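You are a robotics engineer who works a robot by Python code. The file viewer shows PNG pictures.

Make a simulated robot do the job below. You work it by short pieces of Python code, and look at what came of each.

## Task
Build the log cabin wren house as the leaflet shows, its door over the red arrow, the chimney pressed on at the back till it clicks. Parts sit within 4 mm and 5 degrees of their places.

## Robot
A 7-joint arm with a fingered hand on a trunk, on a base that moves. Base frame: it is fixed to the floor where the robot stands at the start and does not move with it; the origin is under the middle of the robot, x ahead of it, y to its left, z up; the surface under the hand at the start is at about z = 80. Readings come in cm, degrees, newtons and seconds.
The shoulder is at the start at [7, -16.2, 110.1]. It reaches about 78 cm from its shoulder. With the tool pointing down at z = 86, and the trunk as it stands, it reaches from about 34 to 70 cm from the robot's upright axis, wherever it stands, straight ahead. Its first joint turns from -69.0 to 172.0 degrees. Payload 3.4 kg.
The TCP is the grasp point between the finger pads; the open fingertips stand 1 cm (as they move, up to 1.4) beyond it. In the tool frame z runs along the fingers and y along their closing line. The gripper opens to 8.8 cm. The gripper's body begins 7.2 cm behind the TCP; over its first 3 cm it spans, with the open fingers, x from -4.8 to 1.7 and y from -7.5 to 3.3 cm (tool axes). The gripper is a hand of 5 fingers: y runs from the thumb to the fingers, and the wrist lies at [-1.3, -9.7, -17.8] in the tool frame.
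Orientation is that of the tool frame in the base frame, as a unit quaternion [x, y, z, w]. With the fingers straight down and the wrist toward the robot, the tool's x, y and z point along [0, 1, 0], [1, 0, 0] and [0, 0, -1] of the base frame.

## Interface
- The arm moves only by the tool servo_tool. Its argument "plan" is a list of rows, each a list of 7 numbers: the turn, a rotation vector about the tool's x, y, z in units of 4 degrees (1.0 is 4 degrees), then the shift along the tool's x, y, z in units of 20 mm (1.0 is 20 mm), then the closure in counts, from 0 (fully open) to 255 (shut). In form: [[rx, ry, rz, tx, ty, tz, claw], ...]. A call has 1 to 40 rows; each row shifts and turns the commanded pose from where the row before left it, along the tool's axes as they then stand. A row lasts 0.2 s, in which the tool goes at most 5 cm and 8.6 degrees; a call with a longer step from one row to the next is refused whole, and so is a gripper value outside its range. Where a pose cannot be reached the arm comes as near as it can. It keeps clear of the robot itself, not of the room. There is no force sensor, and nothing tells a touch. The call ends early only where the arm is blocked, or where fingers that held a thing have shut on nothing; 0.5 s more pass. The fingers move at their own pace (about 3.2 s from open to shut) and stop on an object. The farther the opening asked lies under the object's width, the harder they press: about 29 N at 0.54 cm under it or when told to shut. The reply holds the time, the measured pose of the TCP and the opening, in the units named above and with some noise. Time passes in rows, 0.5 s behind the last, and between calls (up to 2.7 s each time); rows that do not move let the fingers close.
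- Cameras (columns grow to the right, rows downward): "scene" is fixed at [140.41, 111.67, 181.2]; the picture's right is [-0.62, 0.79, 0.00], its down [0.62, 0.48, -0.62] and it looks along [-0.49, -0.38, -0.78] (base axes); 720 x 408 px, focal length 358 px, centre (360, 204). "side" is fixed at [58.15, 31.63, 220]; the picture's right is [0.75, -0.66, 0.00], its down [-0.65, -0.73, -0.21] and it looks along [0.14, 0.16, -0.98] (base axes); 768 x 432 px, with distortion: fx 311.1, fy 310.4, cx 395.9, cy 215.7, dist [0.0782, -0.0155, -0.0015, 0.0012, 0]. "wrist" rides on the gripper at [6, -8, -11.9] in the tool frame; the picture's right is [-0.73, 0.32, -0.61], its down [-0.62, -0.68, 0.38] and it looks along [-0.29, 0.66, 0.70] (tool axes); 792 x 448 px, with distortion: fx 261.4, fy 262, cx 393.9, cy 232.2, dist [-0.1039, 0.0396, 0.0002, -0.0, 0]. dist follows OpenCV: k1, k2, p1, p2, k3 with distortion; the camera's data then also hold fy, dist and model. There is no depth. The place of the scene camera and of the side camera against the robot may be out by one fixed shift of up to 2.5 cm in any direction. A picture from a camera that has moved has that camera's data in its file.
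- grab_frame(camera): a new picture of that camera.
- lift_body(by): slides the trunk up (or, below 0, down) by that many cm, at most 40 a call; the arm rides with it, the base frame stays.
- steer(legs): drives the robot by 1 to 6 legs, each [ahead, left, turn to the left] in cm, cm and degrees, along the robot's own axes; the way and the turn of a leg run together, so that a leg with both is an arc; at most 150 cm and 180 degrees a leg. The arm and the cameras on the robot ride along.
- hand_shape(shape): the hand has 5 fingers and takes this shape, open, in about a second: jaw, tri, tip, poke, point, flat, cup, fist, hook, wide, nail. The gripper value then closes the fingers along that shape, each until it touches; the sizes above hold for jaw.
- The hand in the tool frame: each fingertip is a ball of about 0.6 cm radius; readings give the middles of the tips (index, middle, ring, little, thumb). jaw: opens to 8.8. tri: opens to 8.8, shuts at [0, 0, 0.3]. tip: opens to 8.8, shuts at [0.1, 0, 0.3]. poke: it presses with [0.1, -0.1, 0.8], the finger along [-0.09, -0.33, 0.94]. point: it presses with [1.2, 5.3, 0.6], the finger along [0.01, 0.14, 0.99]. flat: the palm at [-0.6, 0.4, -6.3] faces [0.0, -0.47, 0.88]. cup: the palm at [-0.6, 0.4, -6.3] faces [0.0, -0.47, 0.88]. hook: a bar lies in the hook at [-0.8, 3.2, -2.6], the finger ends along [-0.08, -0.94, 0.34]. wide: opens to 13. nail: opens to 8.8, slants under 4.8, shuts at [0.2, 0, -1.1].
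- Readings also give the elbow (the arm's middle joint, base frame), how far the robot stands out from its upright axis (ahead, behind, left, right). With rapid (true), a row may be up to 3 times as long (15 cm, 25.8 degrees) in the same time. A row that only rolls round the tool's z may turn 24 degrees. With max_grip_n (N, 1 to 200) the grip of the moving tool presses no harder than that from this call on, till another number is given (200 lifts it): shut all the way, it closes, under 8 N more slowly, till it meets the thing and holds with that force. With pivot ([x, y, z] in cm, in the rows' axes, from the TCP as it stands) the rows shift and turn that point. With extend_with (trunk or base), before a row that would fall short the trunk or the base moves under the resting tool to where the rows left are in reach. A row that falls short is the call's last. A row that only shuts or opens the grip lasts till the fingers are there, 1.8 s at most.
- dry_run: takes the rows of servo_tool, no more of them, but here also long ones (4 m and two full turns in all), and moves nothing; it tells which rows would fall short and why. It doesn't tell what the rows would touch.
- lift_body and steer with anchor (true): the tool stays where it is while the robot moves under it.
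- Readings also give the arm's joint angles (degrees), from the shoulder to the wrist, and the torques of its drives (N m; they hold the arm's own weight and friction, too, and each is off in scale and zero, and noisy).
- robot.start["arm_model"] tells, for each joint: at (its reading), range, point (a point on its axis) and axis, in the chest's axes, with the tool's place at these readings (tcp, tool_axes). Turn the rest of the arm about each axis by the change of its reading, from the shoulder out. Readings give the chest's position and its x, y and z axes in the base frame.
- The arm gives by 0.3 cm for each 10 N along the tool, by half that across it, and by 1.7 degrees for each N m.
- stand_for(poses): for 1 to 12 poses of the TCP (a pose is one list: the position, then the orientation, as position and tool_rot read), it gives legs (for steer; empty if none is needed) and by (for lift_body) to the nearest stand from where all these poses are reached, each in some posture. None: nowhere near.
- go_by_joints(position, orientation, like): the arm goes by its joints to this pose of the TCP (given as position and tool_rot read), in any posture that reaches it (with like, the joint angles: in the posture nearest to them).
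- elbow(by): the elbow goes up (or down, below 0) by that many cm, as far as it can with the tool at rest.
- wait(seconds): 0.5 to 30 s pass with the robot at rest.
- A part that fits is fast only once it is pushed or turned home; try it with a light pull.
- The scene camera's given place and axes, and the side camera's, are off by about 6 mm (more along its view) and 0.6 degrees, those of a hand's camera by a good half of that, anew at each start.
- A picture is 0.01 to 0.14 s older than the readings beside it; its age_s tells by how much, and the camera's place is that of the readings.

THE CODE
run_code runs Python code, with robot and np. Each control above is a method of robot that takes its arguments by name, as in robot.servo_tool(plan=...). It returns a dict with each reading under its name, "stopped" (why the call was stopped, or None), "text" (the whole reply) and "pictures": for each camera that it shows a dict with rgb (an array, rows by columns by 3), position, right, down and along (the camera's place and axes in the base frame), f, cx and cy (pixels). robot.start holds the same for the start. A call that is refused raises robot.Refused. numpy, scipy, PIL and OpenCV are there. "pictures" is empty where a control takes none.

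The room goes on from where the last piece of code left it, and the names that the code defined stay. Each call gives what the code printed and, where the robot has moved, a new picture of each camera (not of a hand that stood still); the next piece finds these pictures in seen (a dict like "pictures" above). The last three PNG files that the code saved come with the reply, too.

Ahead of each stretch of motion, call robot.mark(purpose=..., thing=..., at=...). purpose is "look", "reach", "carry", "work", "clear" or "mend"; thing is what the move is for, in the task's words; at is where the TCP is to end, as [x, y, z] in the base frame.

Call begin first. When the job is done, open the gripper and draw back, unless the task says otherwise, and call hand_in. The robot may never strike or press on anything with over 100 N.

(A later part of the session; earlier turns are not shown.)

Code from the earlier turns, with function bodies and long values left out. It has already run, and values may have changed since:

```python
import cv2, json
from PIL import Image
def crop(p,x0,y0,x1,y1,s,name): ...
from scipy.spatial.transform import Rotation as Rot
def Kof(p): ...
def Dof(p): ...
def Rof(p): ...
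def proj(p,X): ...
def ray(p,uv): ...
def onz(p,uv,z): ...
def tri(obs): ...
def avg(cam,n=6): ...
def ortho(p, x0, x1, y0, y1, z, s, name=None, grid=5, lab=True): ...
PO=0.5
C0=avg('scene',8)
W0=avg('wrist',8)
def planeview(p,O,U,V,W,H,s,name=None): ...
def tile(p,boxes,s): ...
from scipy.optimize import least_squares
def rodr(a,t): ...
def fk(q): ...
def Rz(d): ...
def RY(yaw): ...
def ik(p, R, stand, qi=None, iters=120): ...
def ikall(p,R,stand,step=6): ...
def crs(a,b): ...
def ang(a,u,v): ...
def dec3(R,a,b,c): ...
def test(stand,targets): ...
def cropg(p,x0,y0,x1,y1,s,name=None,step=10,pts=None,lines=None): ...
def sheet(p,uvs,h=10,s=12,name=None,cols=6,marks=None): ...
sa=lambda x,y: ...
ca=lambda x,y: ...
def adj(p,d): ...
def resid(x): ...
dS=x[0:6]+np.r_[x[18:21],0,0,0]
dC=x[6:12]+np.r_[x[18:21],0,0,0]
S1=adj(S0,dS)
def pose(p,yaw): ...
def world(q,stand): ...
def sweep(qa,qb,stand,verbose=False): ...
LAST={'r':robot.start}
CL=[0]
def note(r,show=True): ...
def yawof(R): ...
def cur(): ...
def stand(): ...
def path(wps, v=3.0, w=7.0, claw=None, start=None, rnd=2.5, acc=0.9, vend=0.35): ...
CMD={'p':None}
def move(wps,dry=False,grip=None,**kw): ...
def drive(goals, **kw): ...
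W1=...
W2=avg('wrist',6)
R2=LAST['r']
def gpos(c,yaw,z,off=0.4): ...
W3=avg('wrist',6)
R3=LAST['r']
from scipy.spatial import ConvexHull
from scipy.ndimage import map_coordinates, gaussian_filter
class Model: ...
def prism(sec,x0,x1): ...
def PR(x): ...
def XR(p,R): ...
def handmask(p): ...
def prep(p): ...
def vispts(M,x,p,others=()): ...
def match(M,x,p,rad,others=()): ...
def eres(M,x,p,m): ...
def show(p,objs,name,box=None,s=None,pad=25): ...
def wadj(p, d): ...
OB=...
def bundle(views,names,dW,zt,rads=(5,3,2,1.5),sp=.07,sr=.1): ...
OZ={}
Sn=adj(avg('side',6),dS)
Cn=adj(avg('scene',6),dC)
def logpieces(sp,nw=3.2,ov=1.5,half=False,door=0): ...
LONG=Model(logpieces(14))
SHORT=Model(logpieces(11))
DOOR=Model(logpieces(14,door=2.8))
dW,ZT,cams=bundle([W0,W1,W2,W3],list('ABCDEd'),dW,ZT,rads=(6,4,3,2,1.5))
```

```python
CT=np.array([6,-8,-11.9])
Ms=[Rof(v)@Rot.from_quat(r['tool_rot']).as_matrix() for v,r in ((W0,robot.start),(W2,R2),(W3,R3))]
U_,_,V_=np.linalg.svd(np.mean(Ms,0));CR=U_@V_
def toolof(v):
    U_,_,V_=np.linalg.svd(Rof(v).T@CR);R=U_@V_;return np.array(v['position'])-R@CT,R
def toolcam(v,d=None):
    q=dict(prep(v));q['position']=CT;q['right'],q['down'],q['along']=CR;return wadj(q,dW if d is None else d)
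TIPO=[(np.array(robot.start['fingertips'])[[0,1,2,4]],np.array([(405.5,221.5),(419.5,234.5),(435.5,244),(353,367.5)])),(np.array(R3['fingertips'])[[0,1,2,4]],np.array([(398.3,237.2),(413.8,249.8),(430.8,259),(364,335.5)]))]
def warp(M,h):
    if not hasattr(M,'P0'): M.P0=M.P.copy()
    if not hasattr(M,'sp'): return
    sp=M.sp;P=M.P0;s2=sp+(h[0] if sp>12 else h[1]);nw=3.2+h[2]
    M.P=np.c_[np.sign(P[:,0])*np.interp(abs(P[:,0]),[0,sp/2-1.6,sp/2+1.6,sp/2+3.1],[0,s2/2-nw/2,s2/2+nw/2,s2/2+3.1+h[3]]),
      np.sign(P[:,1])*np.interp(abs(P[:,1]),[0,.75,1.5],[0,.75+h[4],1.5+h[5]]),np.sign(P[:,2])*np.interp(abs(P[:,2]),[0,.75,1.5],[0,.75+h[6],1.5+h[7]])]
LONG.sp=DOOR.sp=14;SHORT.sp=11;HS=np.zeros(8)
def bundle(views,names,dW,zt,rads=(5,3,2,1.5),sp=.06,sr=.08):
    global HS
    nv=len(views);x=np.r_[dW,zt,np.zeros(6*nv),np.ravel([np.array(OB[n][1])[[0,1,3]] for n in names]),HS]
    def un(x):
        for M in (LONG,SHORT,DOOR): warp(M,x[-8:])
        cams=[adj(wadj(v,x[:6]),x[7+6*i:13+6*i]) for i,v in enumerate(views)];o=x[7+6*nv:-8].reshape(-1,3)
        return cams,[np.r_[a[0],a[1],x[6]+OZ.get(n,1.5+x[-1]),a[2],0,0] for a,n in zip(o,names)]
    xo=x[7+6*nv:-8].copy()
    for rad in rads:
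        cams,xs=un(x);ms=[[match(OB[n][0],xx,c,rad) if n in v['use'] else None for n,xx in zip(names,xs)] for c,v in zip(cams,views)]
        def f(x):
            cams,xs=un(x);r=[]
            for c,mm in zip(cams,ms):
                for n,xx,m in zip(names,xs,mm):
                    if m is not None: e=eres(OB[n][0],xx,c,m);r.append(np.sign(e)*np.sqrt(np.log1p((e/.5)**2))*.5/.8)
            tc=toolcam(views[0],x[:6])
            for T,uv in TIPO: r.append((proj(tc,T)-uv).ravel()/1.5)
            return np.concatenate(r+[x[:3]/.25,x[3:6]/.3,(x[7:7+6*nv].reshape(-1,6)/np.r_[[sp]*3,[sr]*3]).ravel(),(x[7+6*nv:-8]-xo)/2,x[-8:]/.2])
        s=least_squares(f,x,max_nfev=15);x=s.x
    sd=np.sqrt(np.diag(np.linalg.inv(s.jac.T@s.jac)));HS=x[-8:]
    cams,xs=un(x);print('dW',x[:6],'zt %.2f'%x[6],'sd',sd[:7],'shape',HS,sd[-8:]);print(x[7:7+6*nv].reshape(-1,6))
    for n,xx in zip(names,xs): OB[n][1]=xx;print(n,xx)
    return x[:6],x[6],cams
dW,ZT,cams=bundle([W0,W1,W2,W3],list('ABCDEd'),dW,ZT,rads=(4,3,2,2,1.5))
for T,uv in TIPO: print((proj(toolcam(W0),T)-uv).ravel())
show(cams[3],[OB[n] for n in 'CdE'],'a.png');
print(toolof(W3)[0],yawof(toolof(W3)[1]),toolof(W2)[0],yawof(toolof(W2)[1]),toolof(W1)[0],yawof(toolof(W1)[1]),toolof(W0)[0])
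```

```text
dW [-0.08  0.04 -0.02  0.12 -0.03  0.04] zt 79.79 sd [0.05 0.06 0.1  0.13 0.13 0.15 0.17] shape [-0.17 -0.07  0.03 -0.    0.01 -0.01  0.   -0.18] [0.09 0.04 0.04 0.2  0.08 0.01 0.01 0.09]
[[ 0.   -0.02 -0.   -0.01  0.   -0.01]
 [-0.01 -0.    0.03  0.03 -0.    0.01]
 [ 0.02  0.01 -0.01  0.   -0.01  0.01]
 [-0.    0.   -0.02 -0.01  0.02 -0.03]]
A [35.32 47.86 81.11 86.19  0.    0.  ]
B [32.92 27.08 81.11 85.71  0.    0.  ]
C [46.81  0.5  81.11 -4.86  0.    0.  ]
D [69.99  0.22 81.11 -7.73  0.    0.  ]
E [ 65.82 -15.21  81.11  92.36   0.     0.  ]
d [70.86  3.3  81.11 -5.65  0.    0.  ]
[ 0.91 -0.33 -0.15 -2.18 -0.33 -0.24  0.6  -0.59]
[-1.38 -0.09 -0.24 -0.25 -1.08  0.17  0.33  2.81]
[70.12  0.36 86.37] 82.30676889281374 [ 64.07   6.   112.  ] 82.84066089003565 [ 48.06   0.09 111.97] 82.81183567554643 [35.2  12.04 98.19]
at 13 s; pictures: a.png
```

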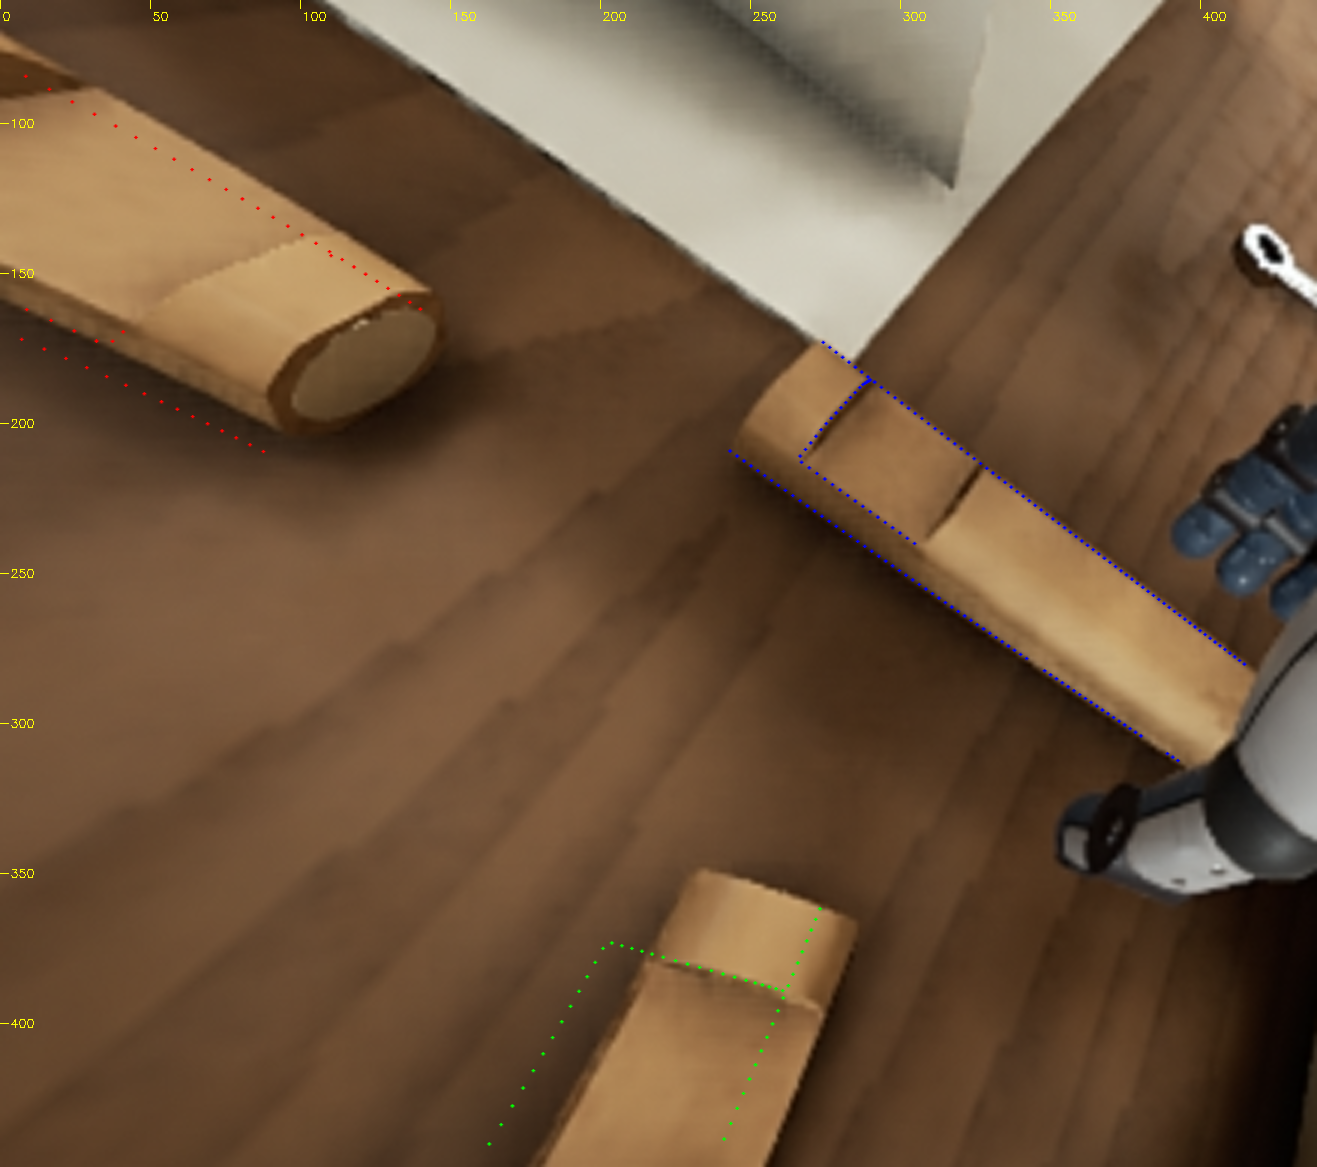

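```python
def _vis(s,c):
    P=getattr(s,'P0',s.P);D=c-P;f1=(D*s.N1).sum(1)>0;f2=(D*s.N2).sum(1)>0
    k=np.where((f1^f2)|(f1&f2&s.sharp))[0]
    return k[~s.hit(P[k],c)]
Model.vis=_vis
def bundle(views,names,dW,zt,rads=(5,3,2,1.5),sp=.08,sr=.08,tipw=1.5):
    global HS
    nv=len(views);x=np.r_[dW,zt,np.zeros(6*nv),np.ravel([np.array(OB[n][1])[[0,1,3]] for n in names]),HS]
    def un(x):
        for M in (LONG,SHORT,DOOR): warp(M,x[-8:])
        cams=[adj(wadj(v,x[:6]),x[7+6*i:13+6*i]) for i,v in enumerate(views)];o=x[7+6*nv:-8].reshape(-1,3)
        return cams,[np.r_[a[0],a[1],x[6]+OZ.get(n,1.5+x[-1]),a[2],0,0] for a,n in zip(o,names)]
    xo=x[7+6*nv:-8].copy()
    for rad in rads:
        cams,xs=un(x);ms=[[match(OB[n][0],xx,c,rad) if n in v['use'] else None for n,xx in zip(names,xs)] for c,v in zip(cams,views)];sc=rad/3
        def f(x):
            cams,xs=un(x);r=[]
            for c,mm in zip(cams,ms):
                for n,xx,m in zip(names,xs,mm):
                    if m is not None: e=eres(OB[n][0],xx,c,m);r.append(np.sign(e)*np.sqrt(2*(np.sqrt(1+(e/sc)**2)-1))*sc/.8)
            tc=toolcam(views[0],x[:6])
            for T,uv in TIPO: r.append((proj(tc,T)-uv).ravel()/tipw)
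            return np.concatenate(r+[x[:3]/.25,x[3:6]/.3,(x[7:7+6*nv].reshape(-1,6)/np.r_[[sp]*3,[sr]*3]).ravel(),(x[7+6*nv:-8]-xo)/2,x[-8:]/.2])
        s=least_squares(f,x,max_nfev=15);x=s.x
    sd=np.sqrt(np.diag(np.linalg.inv(s.jac.T@s.jac)));HS=x[-8:]
    cams,xs=un(x);print('dW',x[:6],'zt %.2f'%x[6],'sd',sd[:7],'shape',HS,sd[-8:]);print(x[7:7+6*nv].reshape(-1,6))
    for n,xx in zip(names,xs): OB[n][1]=xx;print(n,xx)
    return x[:6],x[6],cams
HS=np.zeros(8)
for n,a in zip('ABCDEd',[(35.11,47.5,86.29),(32.78,27.24,85.79),(46.67,.34,-4.5),(70.11,-.19,-7.67),(66.56,-15.86,91.8),(71.08,2.82,-5.4)]): OB[n][1]=[a[0],a[1],81,a[2],0,0]
dW,ZT,cams=bundle([W0,W1,W2,W3],list('ABCDEd'),np.array([-.24,.29,-.37,.15,-.01,-.09]),79.53,rads=(6,4,3,2,2,1.5))
for T,uv in TIPO: print((proj(toolcam(W0),T)-uv).ravel())
show(cams[3],[OB[n] for n in 'CdE'],'a.png');
```

```text
dW [-0.11  0.06 -0.16  0.25 -0.   -0.15] zt 80.17 sd [0.05 0.06 0.1  0.12 0.11 0.13 0.12] shape [-0.11 -0.03  0.13 -0.07  0.03 -0.03 -0.02 -0.13] [0.06 0.03 0.02 0.01 0.03 0.   0.01 0.02]
[[-0.02  0.04  0.04  0.02 -0.01  0.02]
 [ 0.03 -0.02 -0.01 -0.01 -0.06 -0.01]
 [-0.02 -0.03 -0.05  0.    0.03 -0.01]
 [ 0.01 -0.    0.02 -0.    0.01  0.01]]
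A [35.31 47.22 81.54 86.55  0.    0.  ]
B [33.04 27.14 81.54 85.89  0.    0.  ]
C [46.84  0.59 81.54 -4.37  0.    0.  ]
D [69.97  0.12 81.54 -7.52  0.    0.  ]
E [ 66.49 -15.34  81.54  91.91   0.     0.  ]
d [70.9   3.04 81.54 -5.35  0.    0.  ]
[ 1.12  0.13 -0.08 -1.75 -0.42  0.17  1.02 -1.85]
[-1.13  0.21 -0.17  0.01 -1.17  0.43  0.68  1.93]
at 13 s; pictures: a.png
```

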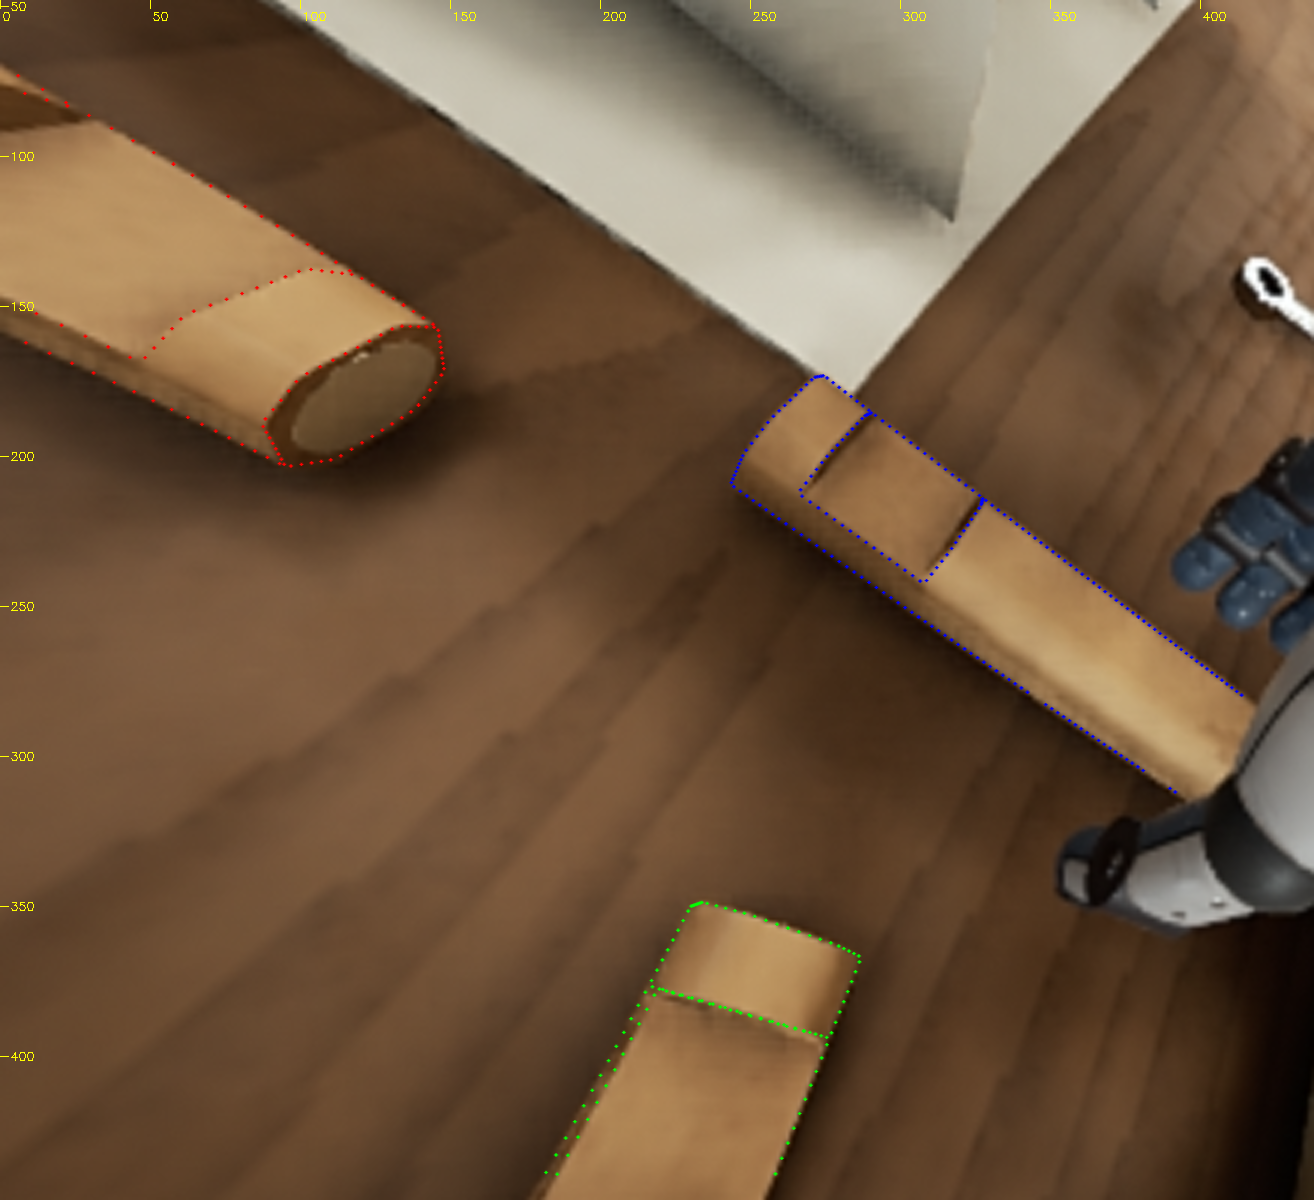

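```python
VIEWS=[]
def look(n=4):
    v=avg('wrist',n);v['r']=LAST['r'];CMD['p']=toolof(v);VIEWS.append(v)
    p,R=CMD['p'];print('view',len(VIEWS)-1,'tool',p,'yaw %.2f'%yawof(R),'tilt',np.degrees(R[:2,2]));return v
def grip(c,n=None,rows=1):
    r=robot.servo_tool(plan=[[0,0,0,0,0,0,c]]*rows,**({} if n is None else {'max_grip_n':n}));CL[0]=c;note(r);print('   tips',r['fingertips']);return r
def fit(M,x,cams,sig,rads=(6,4,2.5,1.5),others=(),prior=None,verbose=True):
    x=np.array(x,float);x0=x.copy() if prior is None else np.array(prior,float);sig=np.array(sig,float)
    if isinstance(cams,dict): cams=[cams]
    for rad in rads:
        ms=[match(M,x,c,rad,c.get('others',others)) for c in cams];sc=rad/3
        def f(x):
            e=np.concatenate([eres(M,x,c,m) for c,m in zip(cams,ms)])
            return np.r_[np.sign(e)*np.sqrt(2*(np.sqrt(1+(e/sc)**2)-1))*sc/1.0,(x-x0)/sig]
        s=least_squares(f,x,max_nfev=20);x=s.x
    if verbose: print('fit',x,'sd',np.sqrt(np.diag(np.linalg.inv(s.jac.T@s.jac))),'n',[len(m[0]) for m in ms],'rms %.2f'%np.sqrt(np.mean(s.fun[:-6]**2)))
    return x
def intool(x,v):
    p,R=toolof(v);t,Q=PR(x);return R.T@(t-p),R.T@Q
CMD['p']=toolof(W3)
g=gpos((70.9,3.04),84.65,81.85)
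robot.mark(purpose='reach',thing='long log',at=g.tolist())
move([(g+[0,0,3.3],84.65),(g,84.65)],v=1.5,rnd=1.0)
v=look();x=fit(LONG,OB['d'][1],wadj(v,dW),[2,2,.1,5,.05,.05]);print(XR(*intool(x,v)))
show(wadj(v,dW),[(LONG,x)],'a.png',box=(100,60,500,400));
```

```text
t 14.2 stop None pos [70.41, 2.97, 81.9] yaw 84.61 ztilt [0.13 0.34] w 5.71 
   q [73.6, 20.7, -111.0, 57.1, 133.9, -39.4, -74.7] tq [16.24, -0.3, 6.26, 0.12, 0.28, 0.07, -0.1] 
   elbow [51.27, -18.5, 112.87] base [16.07, 5.65, 0.0] chest [16.03, 5.73, 122.4]
view 0 tool [70.59  3.02 81.91] yaw 84.63 tilt [0.11 0.34]
fit [70.95  2.9  81.71 -5.37 -0.04 -0.01] sd [0.01 0.01 0.02 0.07 0.05 0.05] n [248] rms 0.32
[  -0.36   -0.09    0.19 -180.     -0.04  179.64]
at 14 s; pictures: scene, wrist, side, a.png
```

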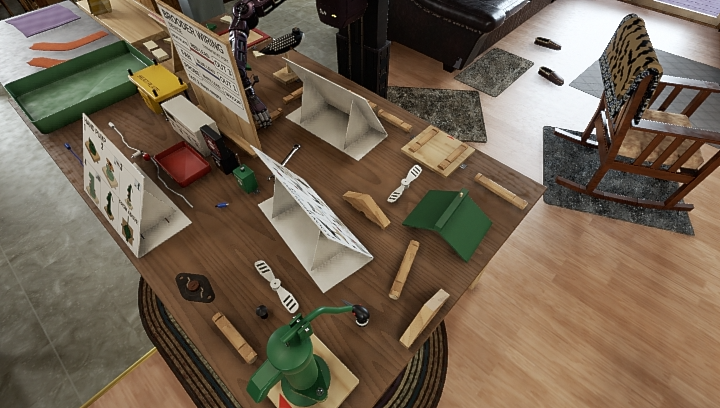

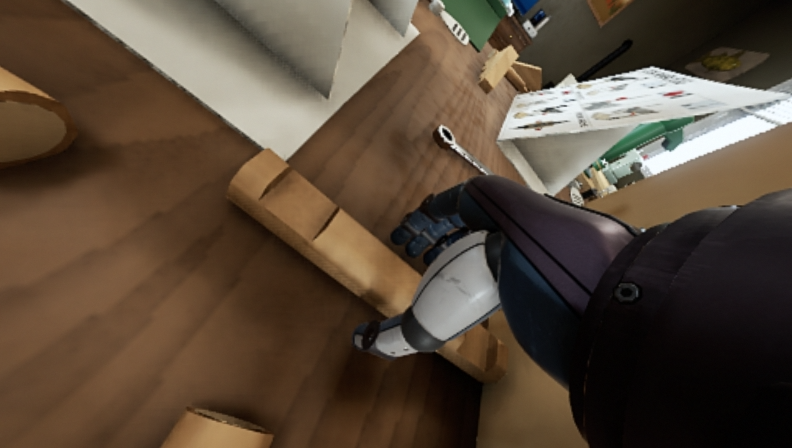

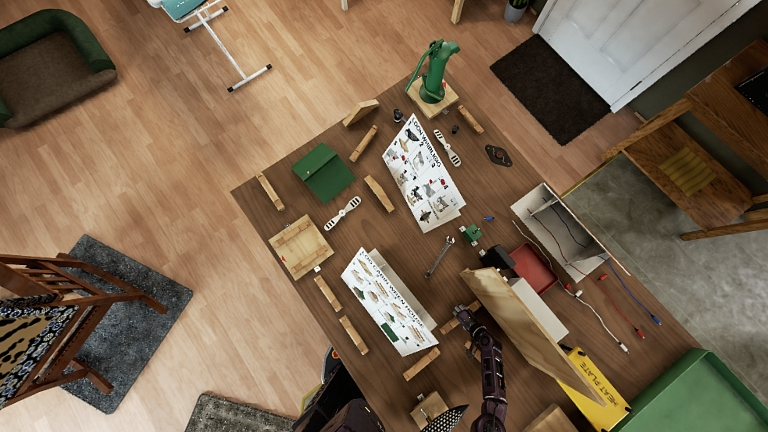

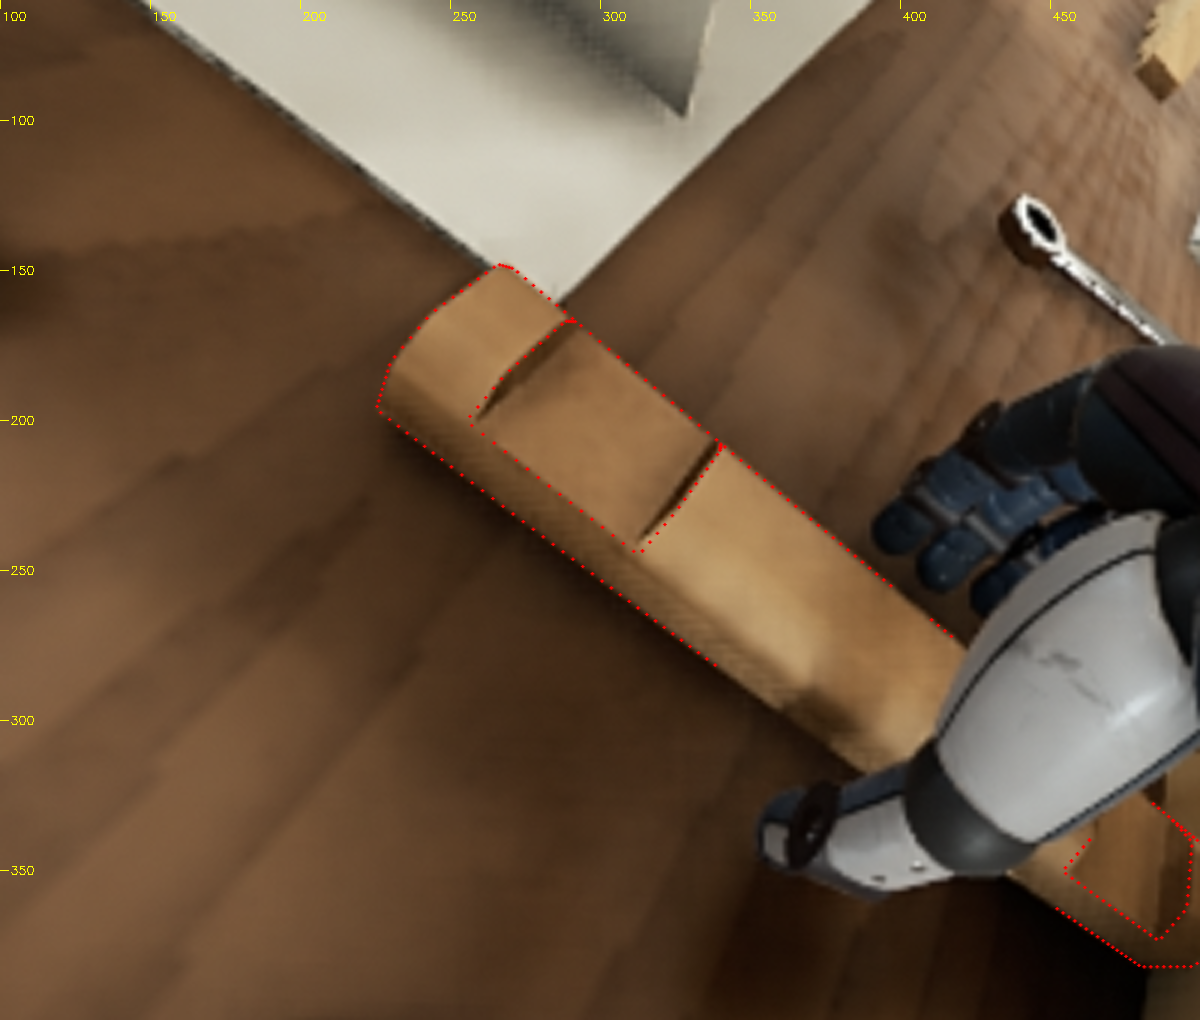

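```python
grip(255,15)
v=look();x=fit(LONG,x,wadj(v,dW),[1,1,.3,5,3,5]);print(XR(*intool(x,v)))
show(wadj(v,dW),[(LONG,x)],'a.png',box=(200,120,530,400));
```

```text
t 16.2 stop None pos [70.41, 2.97, 81.91] yaw 84.61 ztilt [0.25 0.33] w 2.26 
   q [73.6, 20.8, -111.0, 57.1, 133.8, -39.4, -74.7] tq [17.26, 0.44, 5.98, 0.34, 0.27, 0.13, -0.02] 
   elbow [51.27, -18.5, 112.87] base [16.07, 5.65, 0.0] chest [16.03, 5.73, 122.4]
   tips [[0.46, 1.71, 0.29], [-0.96, 1.72, 0.31], [-2.31, 1.65, 0.0], [-3.54, 1.35, -1.07], [0.1, -1.96, 0.19]]
view 1 tool [70.61  3.02 81.91] yaw 84.63 tilt [0.17 0.33]
fit [70.88  2.78 81.72 -9.42 -0.49 -0.76] sd [0.01 0.02 0.02 0.12 0.16 0.53] n [234] rms 0.25
[  -0.3    -0.21    0.19 -175.95    0.38  178.89]
at 16 s; pictures: scene, wrist, side, a.png
```

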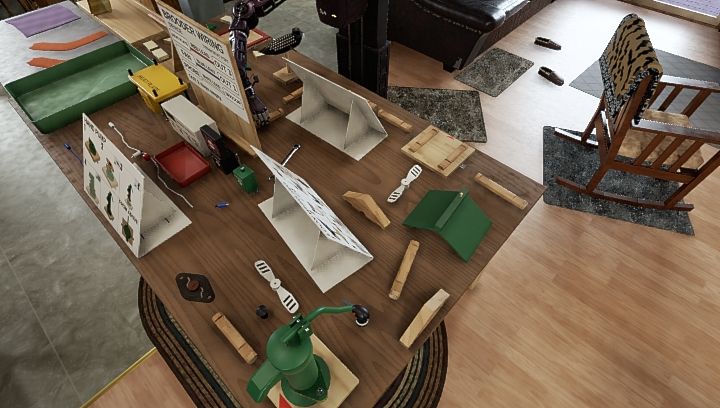

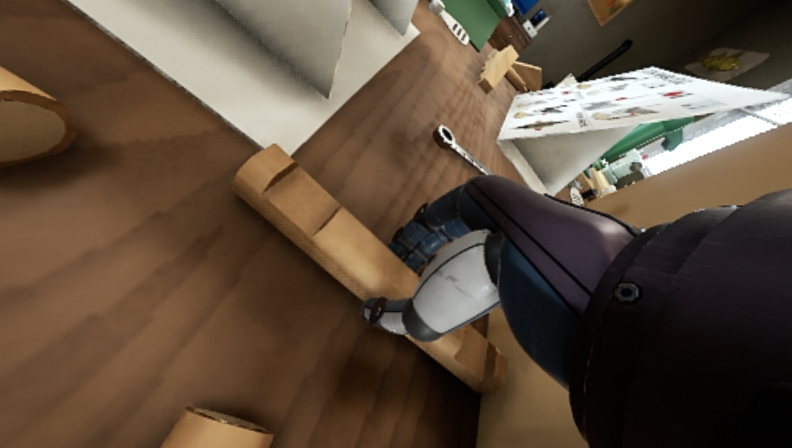

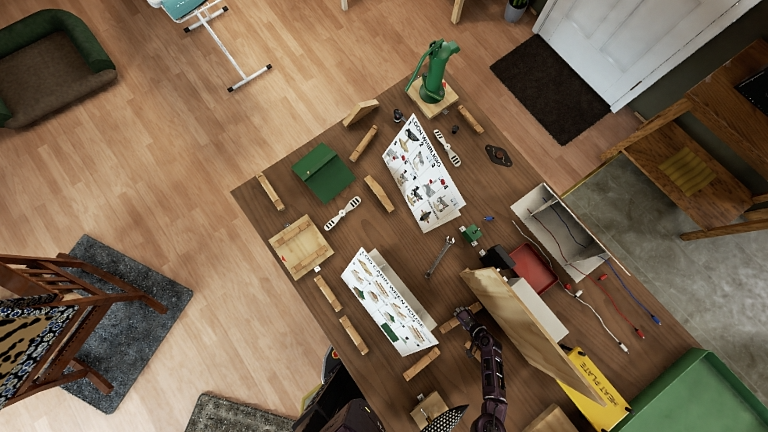

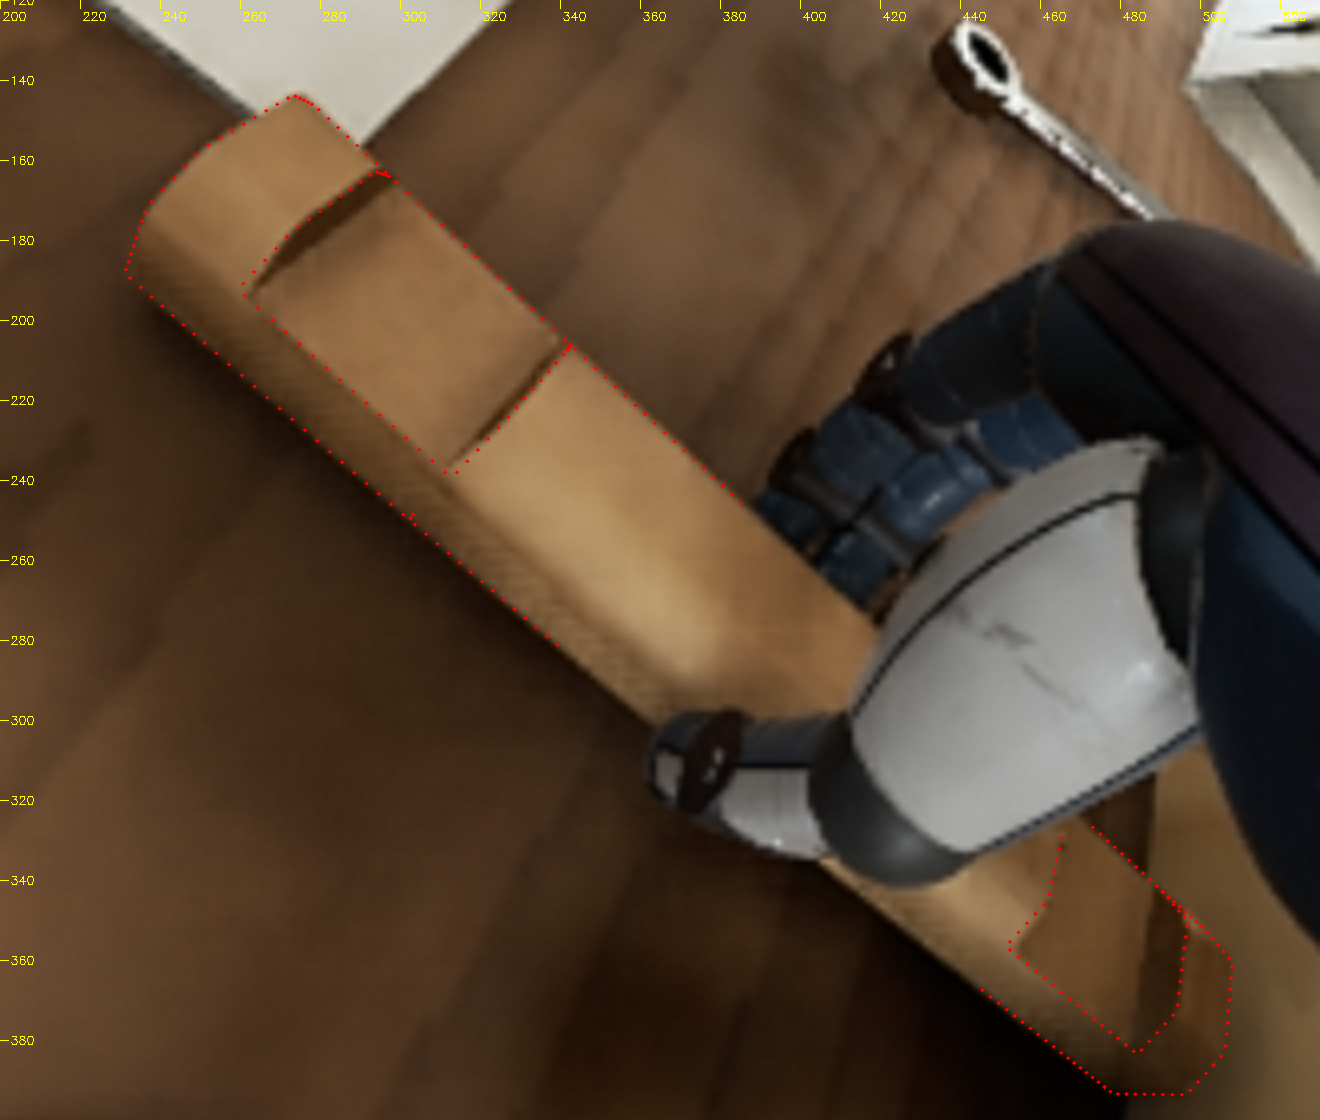

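```python
HELD=(LONG,XR(*intool(x,v)))
def best(p,yaw,st,step=10):
    s=[a for a in ikall(p,RY(yaw) if np.isscalar(yaw) else yaw,st,step) if a[2][1]<100 and a[2][5]<0 and 50<a[1]<150 and a[2][4]>0]
    return max(s,key=lambda a:a[0]) if s else (-1,0,np.zeros(7),np.zeros(3))
tg=[('F',(44,100,81.8),-5),('back',(44.8,70.5,83.5),-1),('front',(33.8,71.5,83.5),-1),('frontup',(33.8,71.5,92),-1),('left',(39.5,77.6,85),89),('right',(38.3,63.6,85),89),('A',(35.3,47.6,81.8),0),('B',(33,27.5,81.8),0)]
import time;t0=time.time();res=[]
for X in (-16,-12,-8):
  for Y in (80,84,88):
    for H in (-10,0):
      for Z in (108,115):
        m=[best(p,y,(X,Y,H,Z),12)[0] for n,p,y in tg];res.append((min(m),(X,Y,H,Z),np.round(m)))
res.sort(key=lambda a:-a[0])
for a in res[:10]: print(a)
print(time.time()-t0)
wp=[((70.0,2.6,85.5),84.6),((69,-0.5,98),84.6),((67,-1,112),75),((58,0,113),0)]
move(wp,dry=True,v=3.5)
```

```text
(np.float64(14.167980844370305), (-12, 88, 0, 115), array([17., 32., 19., 14., 34., 20., 49., 35.]))
(np.float64(13.199477421544486), (-12, 88, 0, 108), array([17., 28., 15., 13., 30., 17., 37., 35.]))
(np.float64(11.743627180784259), (-12, 84, 0, 108), array([12., 25., 14., 13., 33., 21., 35., 36.]))
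(np.float64(11.332328591865377), (-16, 88, 0, 108), array([17., 31., 21., 19., 24., 11., 38., 27.]))
(np.float64(11.1112061263006), (-12, 84, 0, 115), array([11., 29., 14., 14., 35., 25., 42., 43.]))
(np.float64(9.110210362101164), (-16, 84, 0, 108), array([ 9., 29., 17., 16., 27., 16., 35., 40.]))
(np.float64(8.77790278161872), (-8, 88, -10, 108), array([ 9., 26., 12., 11., 32., 19., 37., 38.]))
(np.float64(8.624169894840726), (-8, 88, -10, 115), array([ 9., 30., 16., 12., 34., 23., 42., 38.]))
(np.float64(7.4317209470502945), (-12, 88, -10, 108), array([ 7., 30., 19., 19., 26., 14., 37., 34.]))
(np.float64(6.1041723254876175), (-12, 88, -10, 115), array([ 6., 34., 21., 18., 30., 17., 43., 26.]))
1.8151483535766602
23 every row is in reach
fingertips at the last pose, as now bent (base frame): [[59.5, 0.6, 112.7], [59.5, -0.8, 112.7], [59.4, -2.2, 112.9], [59.1, -3.5, 114.0], [55.8, 0.2, 112.8]]
at 16 s; pictures: scene, wrist, side
```

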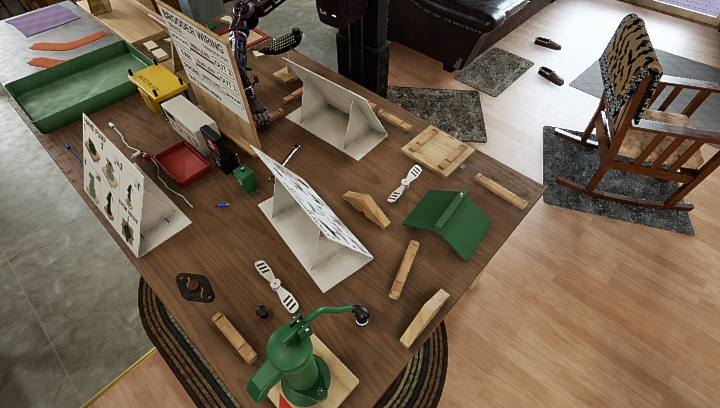

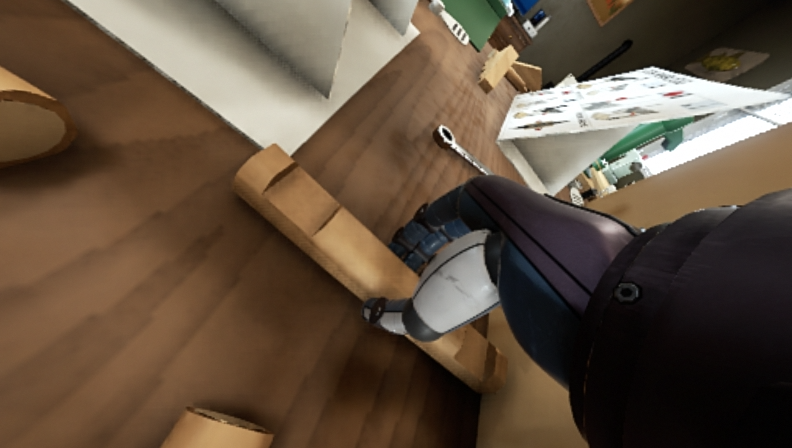

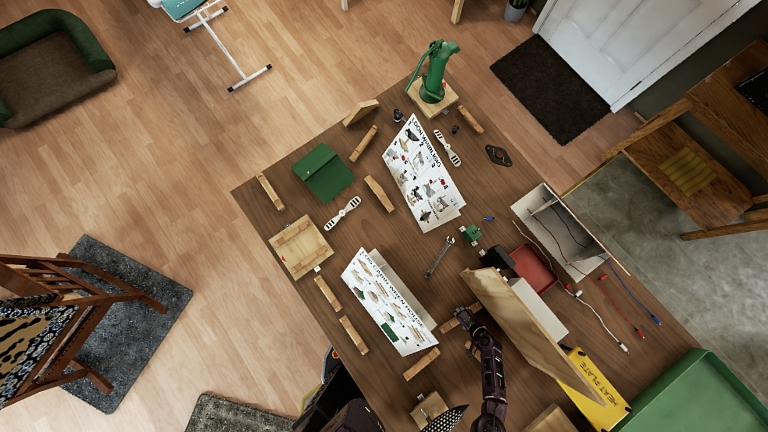

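```python
print([round(best(p,y,(-12,87,0,122),6)[0]) for n,p,y in tg])
robot.mark(purpose='carry',thing='long log',at=[44.8,70.5,83.4])
wp=[((70.0,2.6,85.5),84.6),((68.5,-1,98),84.6),((67,-3,110),72),((67.5,-9,113),0)]
r=move(wp,v=3.5)
if not r['stopped']:
    v=look();h=fit(LONG,HELD[1],toolcam(v),[1,1,1,5,5,5]);HELD=(LONG,h)
    show(toolcam(v),[HELD],'a.png',box=(200,120,530,420))
```

```text
[15, 35, 22, 19, 34, 24, 56, -1]
t 21.0 stop None pos [67.26, -9.07, 113.06] yaw 0.16 ztilt [ 0.08 -0.08] w 2.17 
   q [129.0, 45.9, -122.5, 115.3, 76.8, -61.6, 72.2] tq [12.3, -2.3, 7.5, -2.17, -0.54, 0.28, -0.06] 
   elbow [41.87, -30.8, 135.44] base [16.07, 5.65, 0.0] chest [16.02, 5.81, 122.22]
view 2 tool [ 67.38  -9.   112.86] yaw 0.06 tilt [-0.11 -0.07]
fit [  -0.35   -0.27    0.19 -178.2    -0.07  178.61] sd [0.01 0.01 0.02 0.12 0.17 0.53] n [265] rms 0.30
at 21 s; pictures: scene, wrist, side, a.png
```

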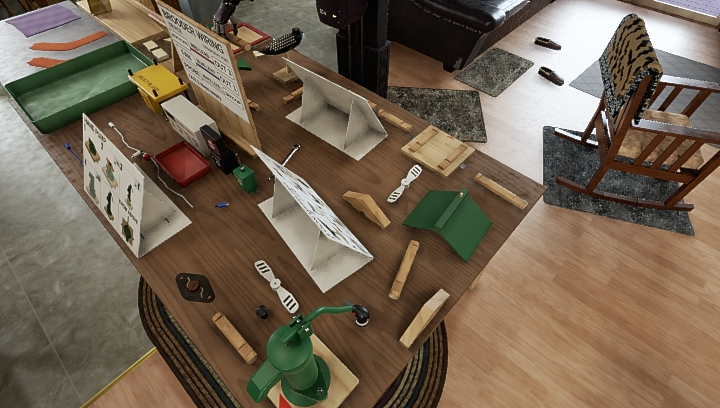

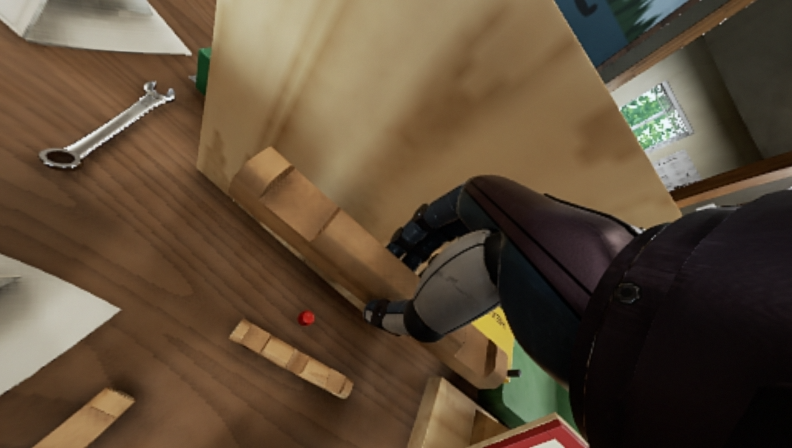

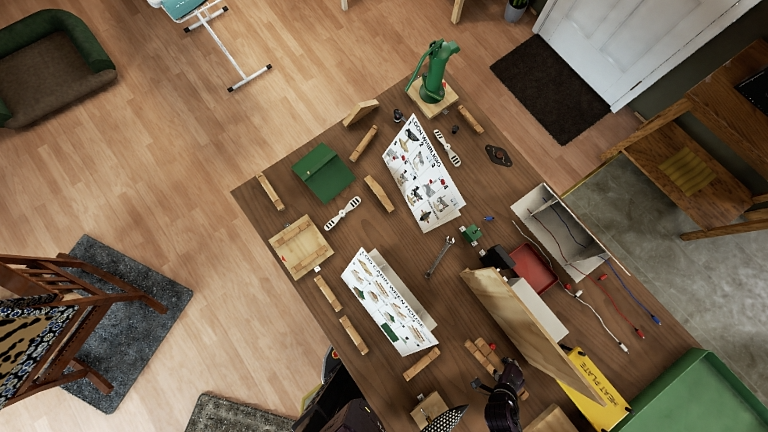

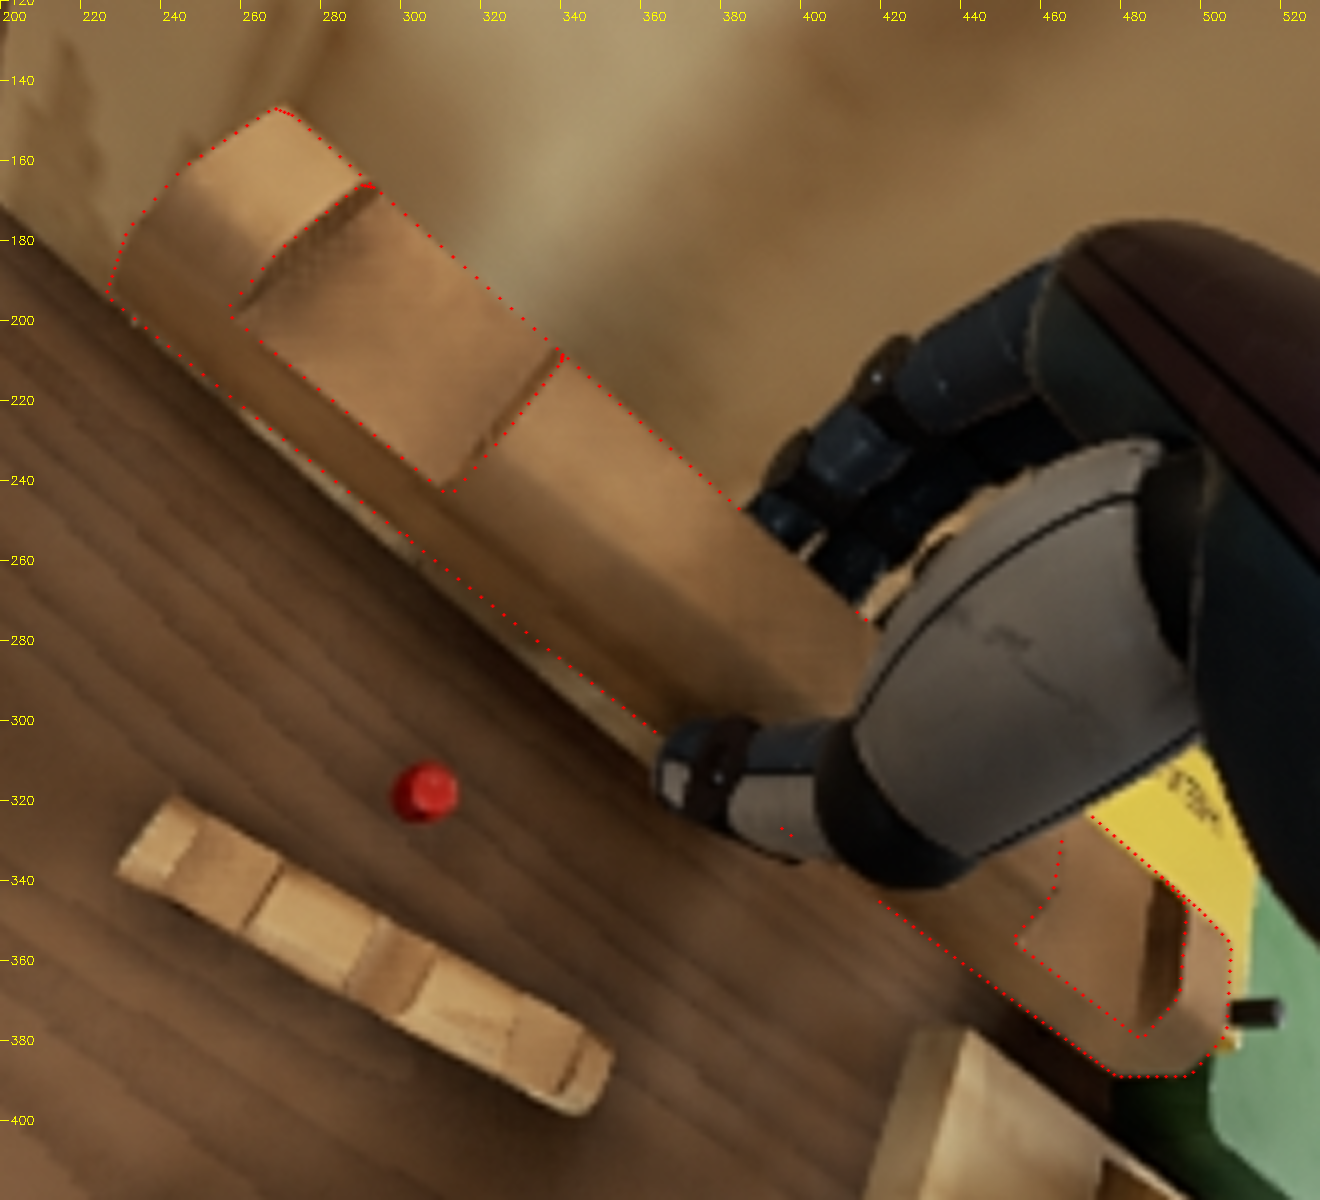

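```python
r=drive([(-12,86,0)])
v=look();h=fit(LONG,HELD[1],toolcam(v),[1,1,1,5,5,5]);HELD=(LONG,h)
ortho(wadj(v,dW),25,53,55,86,82.5,42,'a.png',2);
```

```text
legs [[-28.0, 80.2, 0.0]]
t 25.8 stop None pos [39.4, 69.15, 113.16] yaw -0.16 ztilt [ 0.08 -0.08] w 2.17 
   q [128.9, 45.8, -122.5, 115.2, 76.9, -61.5, 72.1] tq [12.33, -2.86, 7.19, -1.86, -0.66, 0.16, -0.07] 
   elbow [13.97, 47.51, 135.64] base [-11.71, 84.27, -0.4] chest [-11.87, 84.15, 122.22]
view 3 tool [ 39.36  69.17 113.  ] yaw -0.04 tilt [-0.1  -0.09]
fit [  -0.32   -0.24    0.21 -177.54    0.79  179.34] sd [0.01 0.01 0.02 0.11 0.15 0.52] n [248] rms 0.31
at 26 s; pictures: scene, wrist, side, a.png
```

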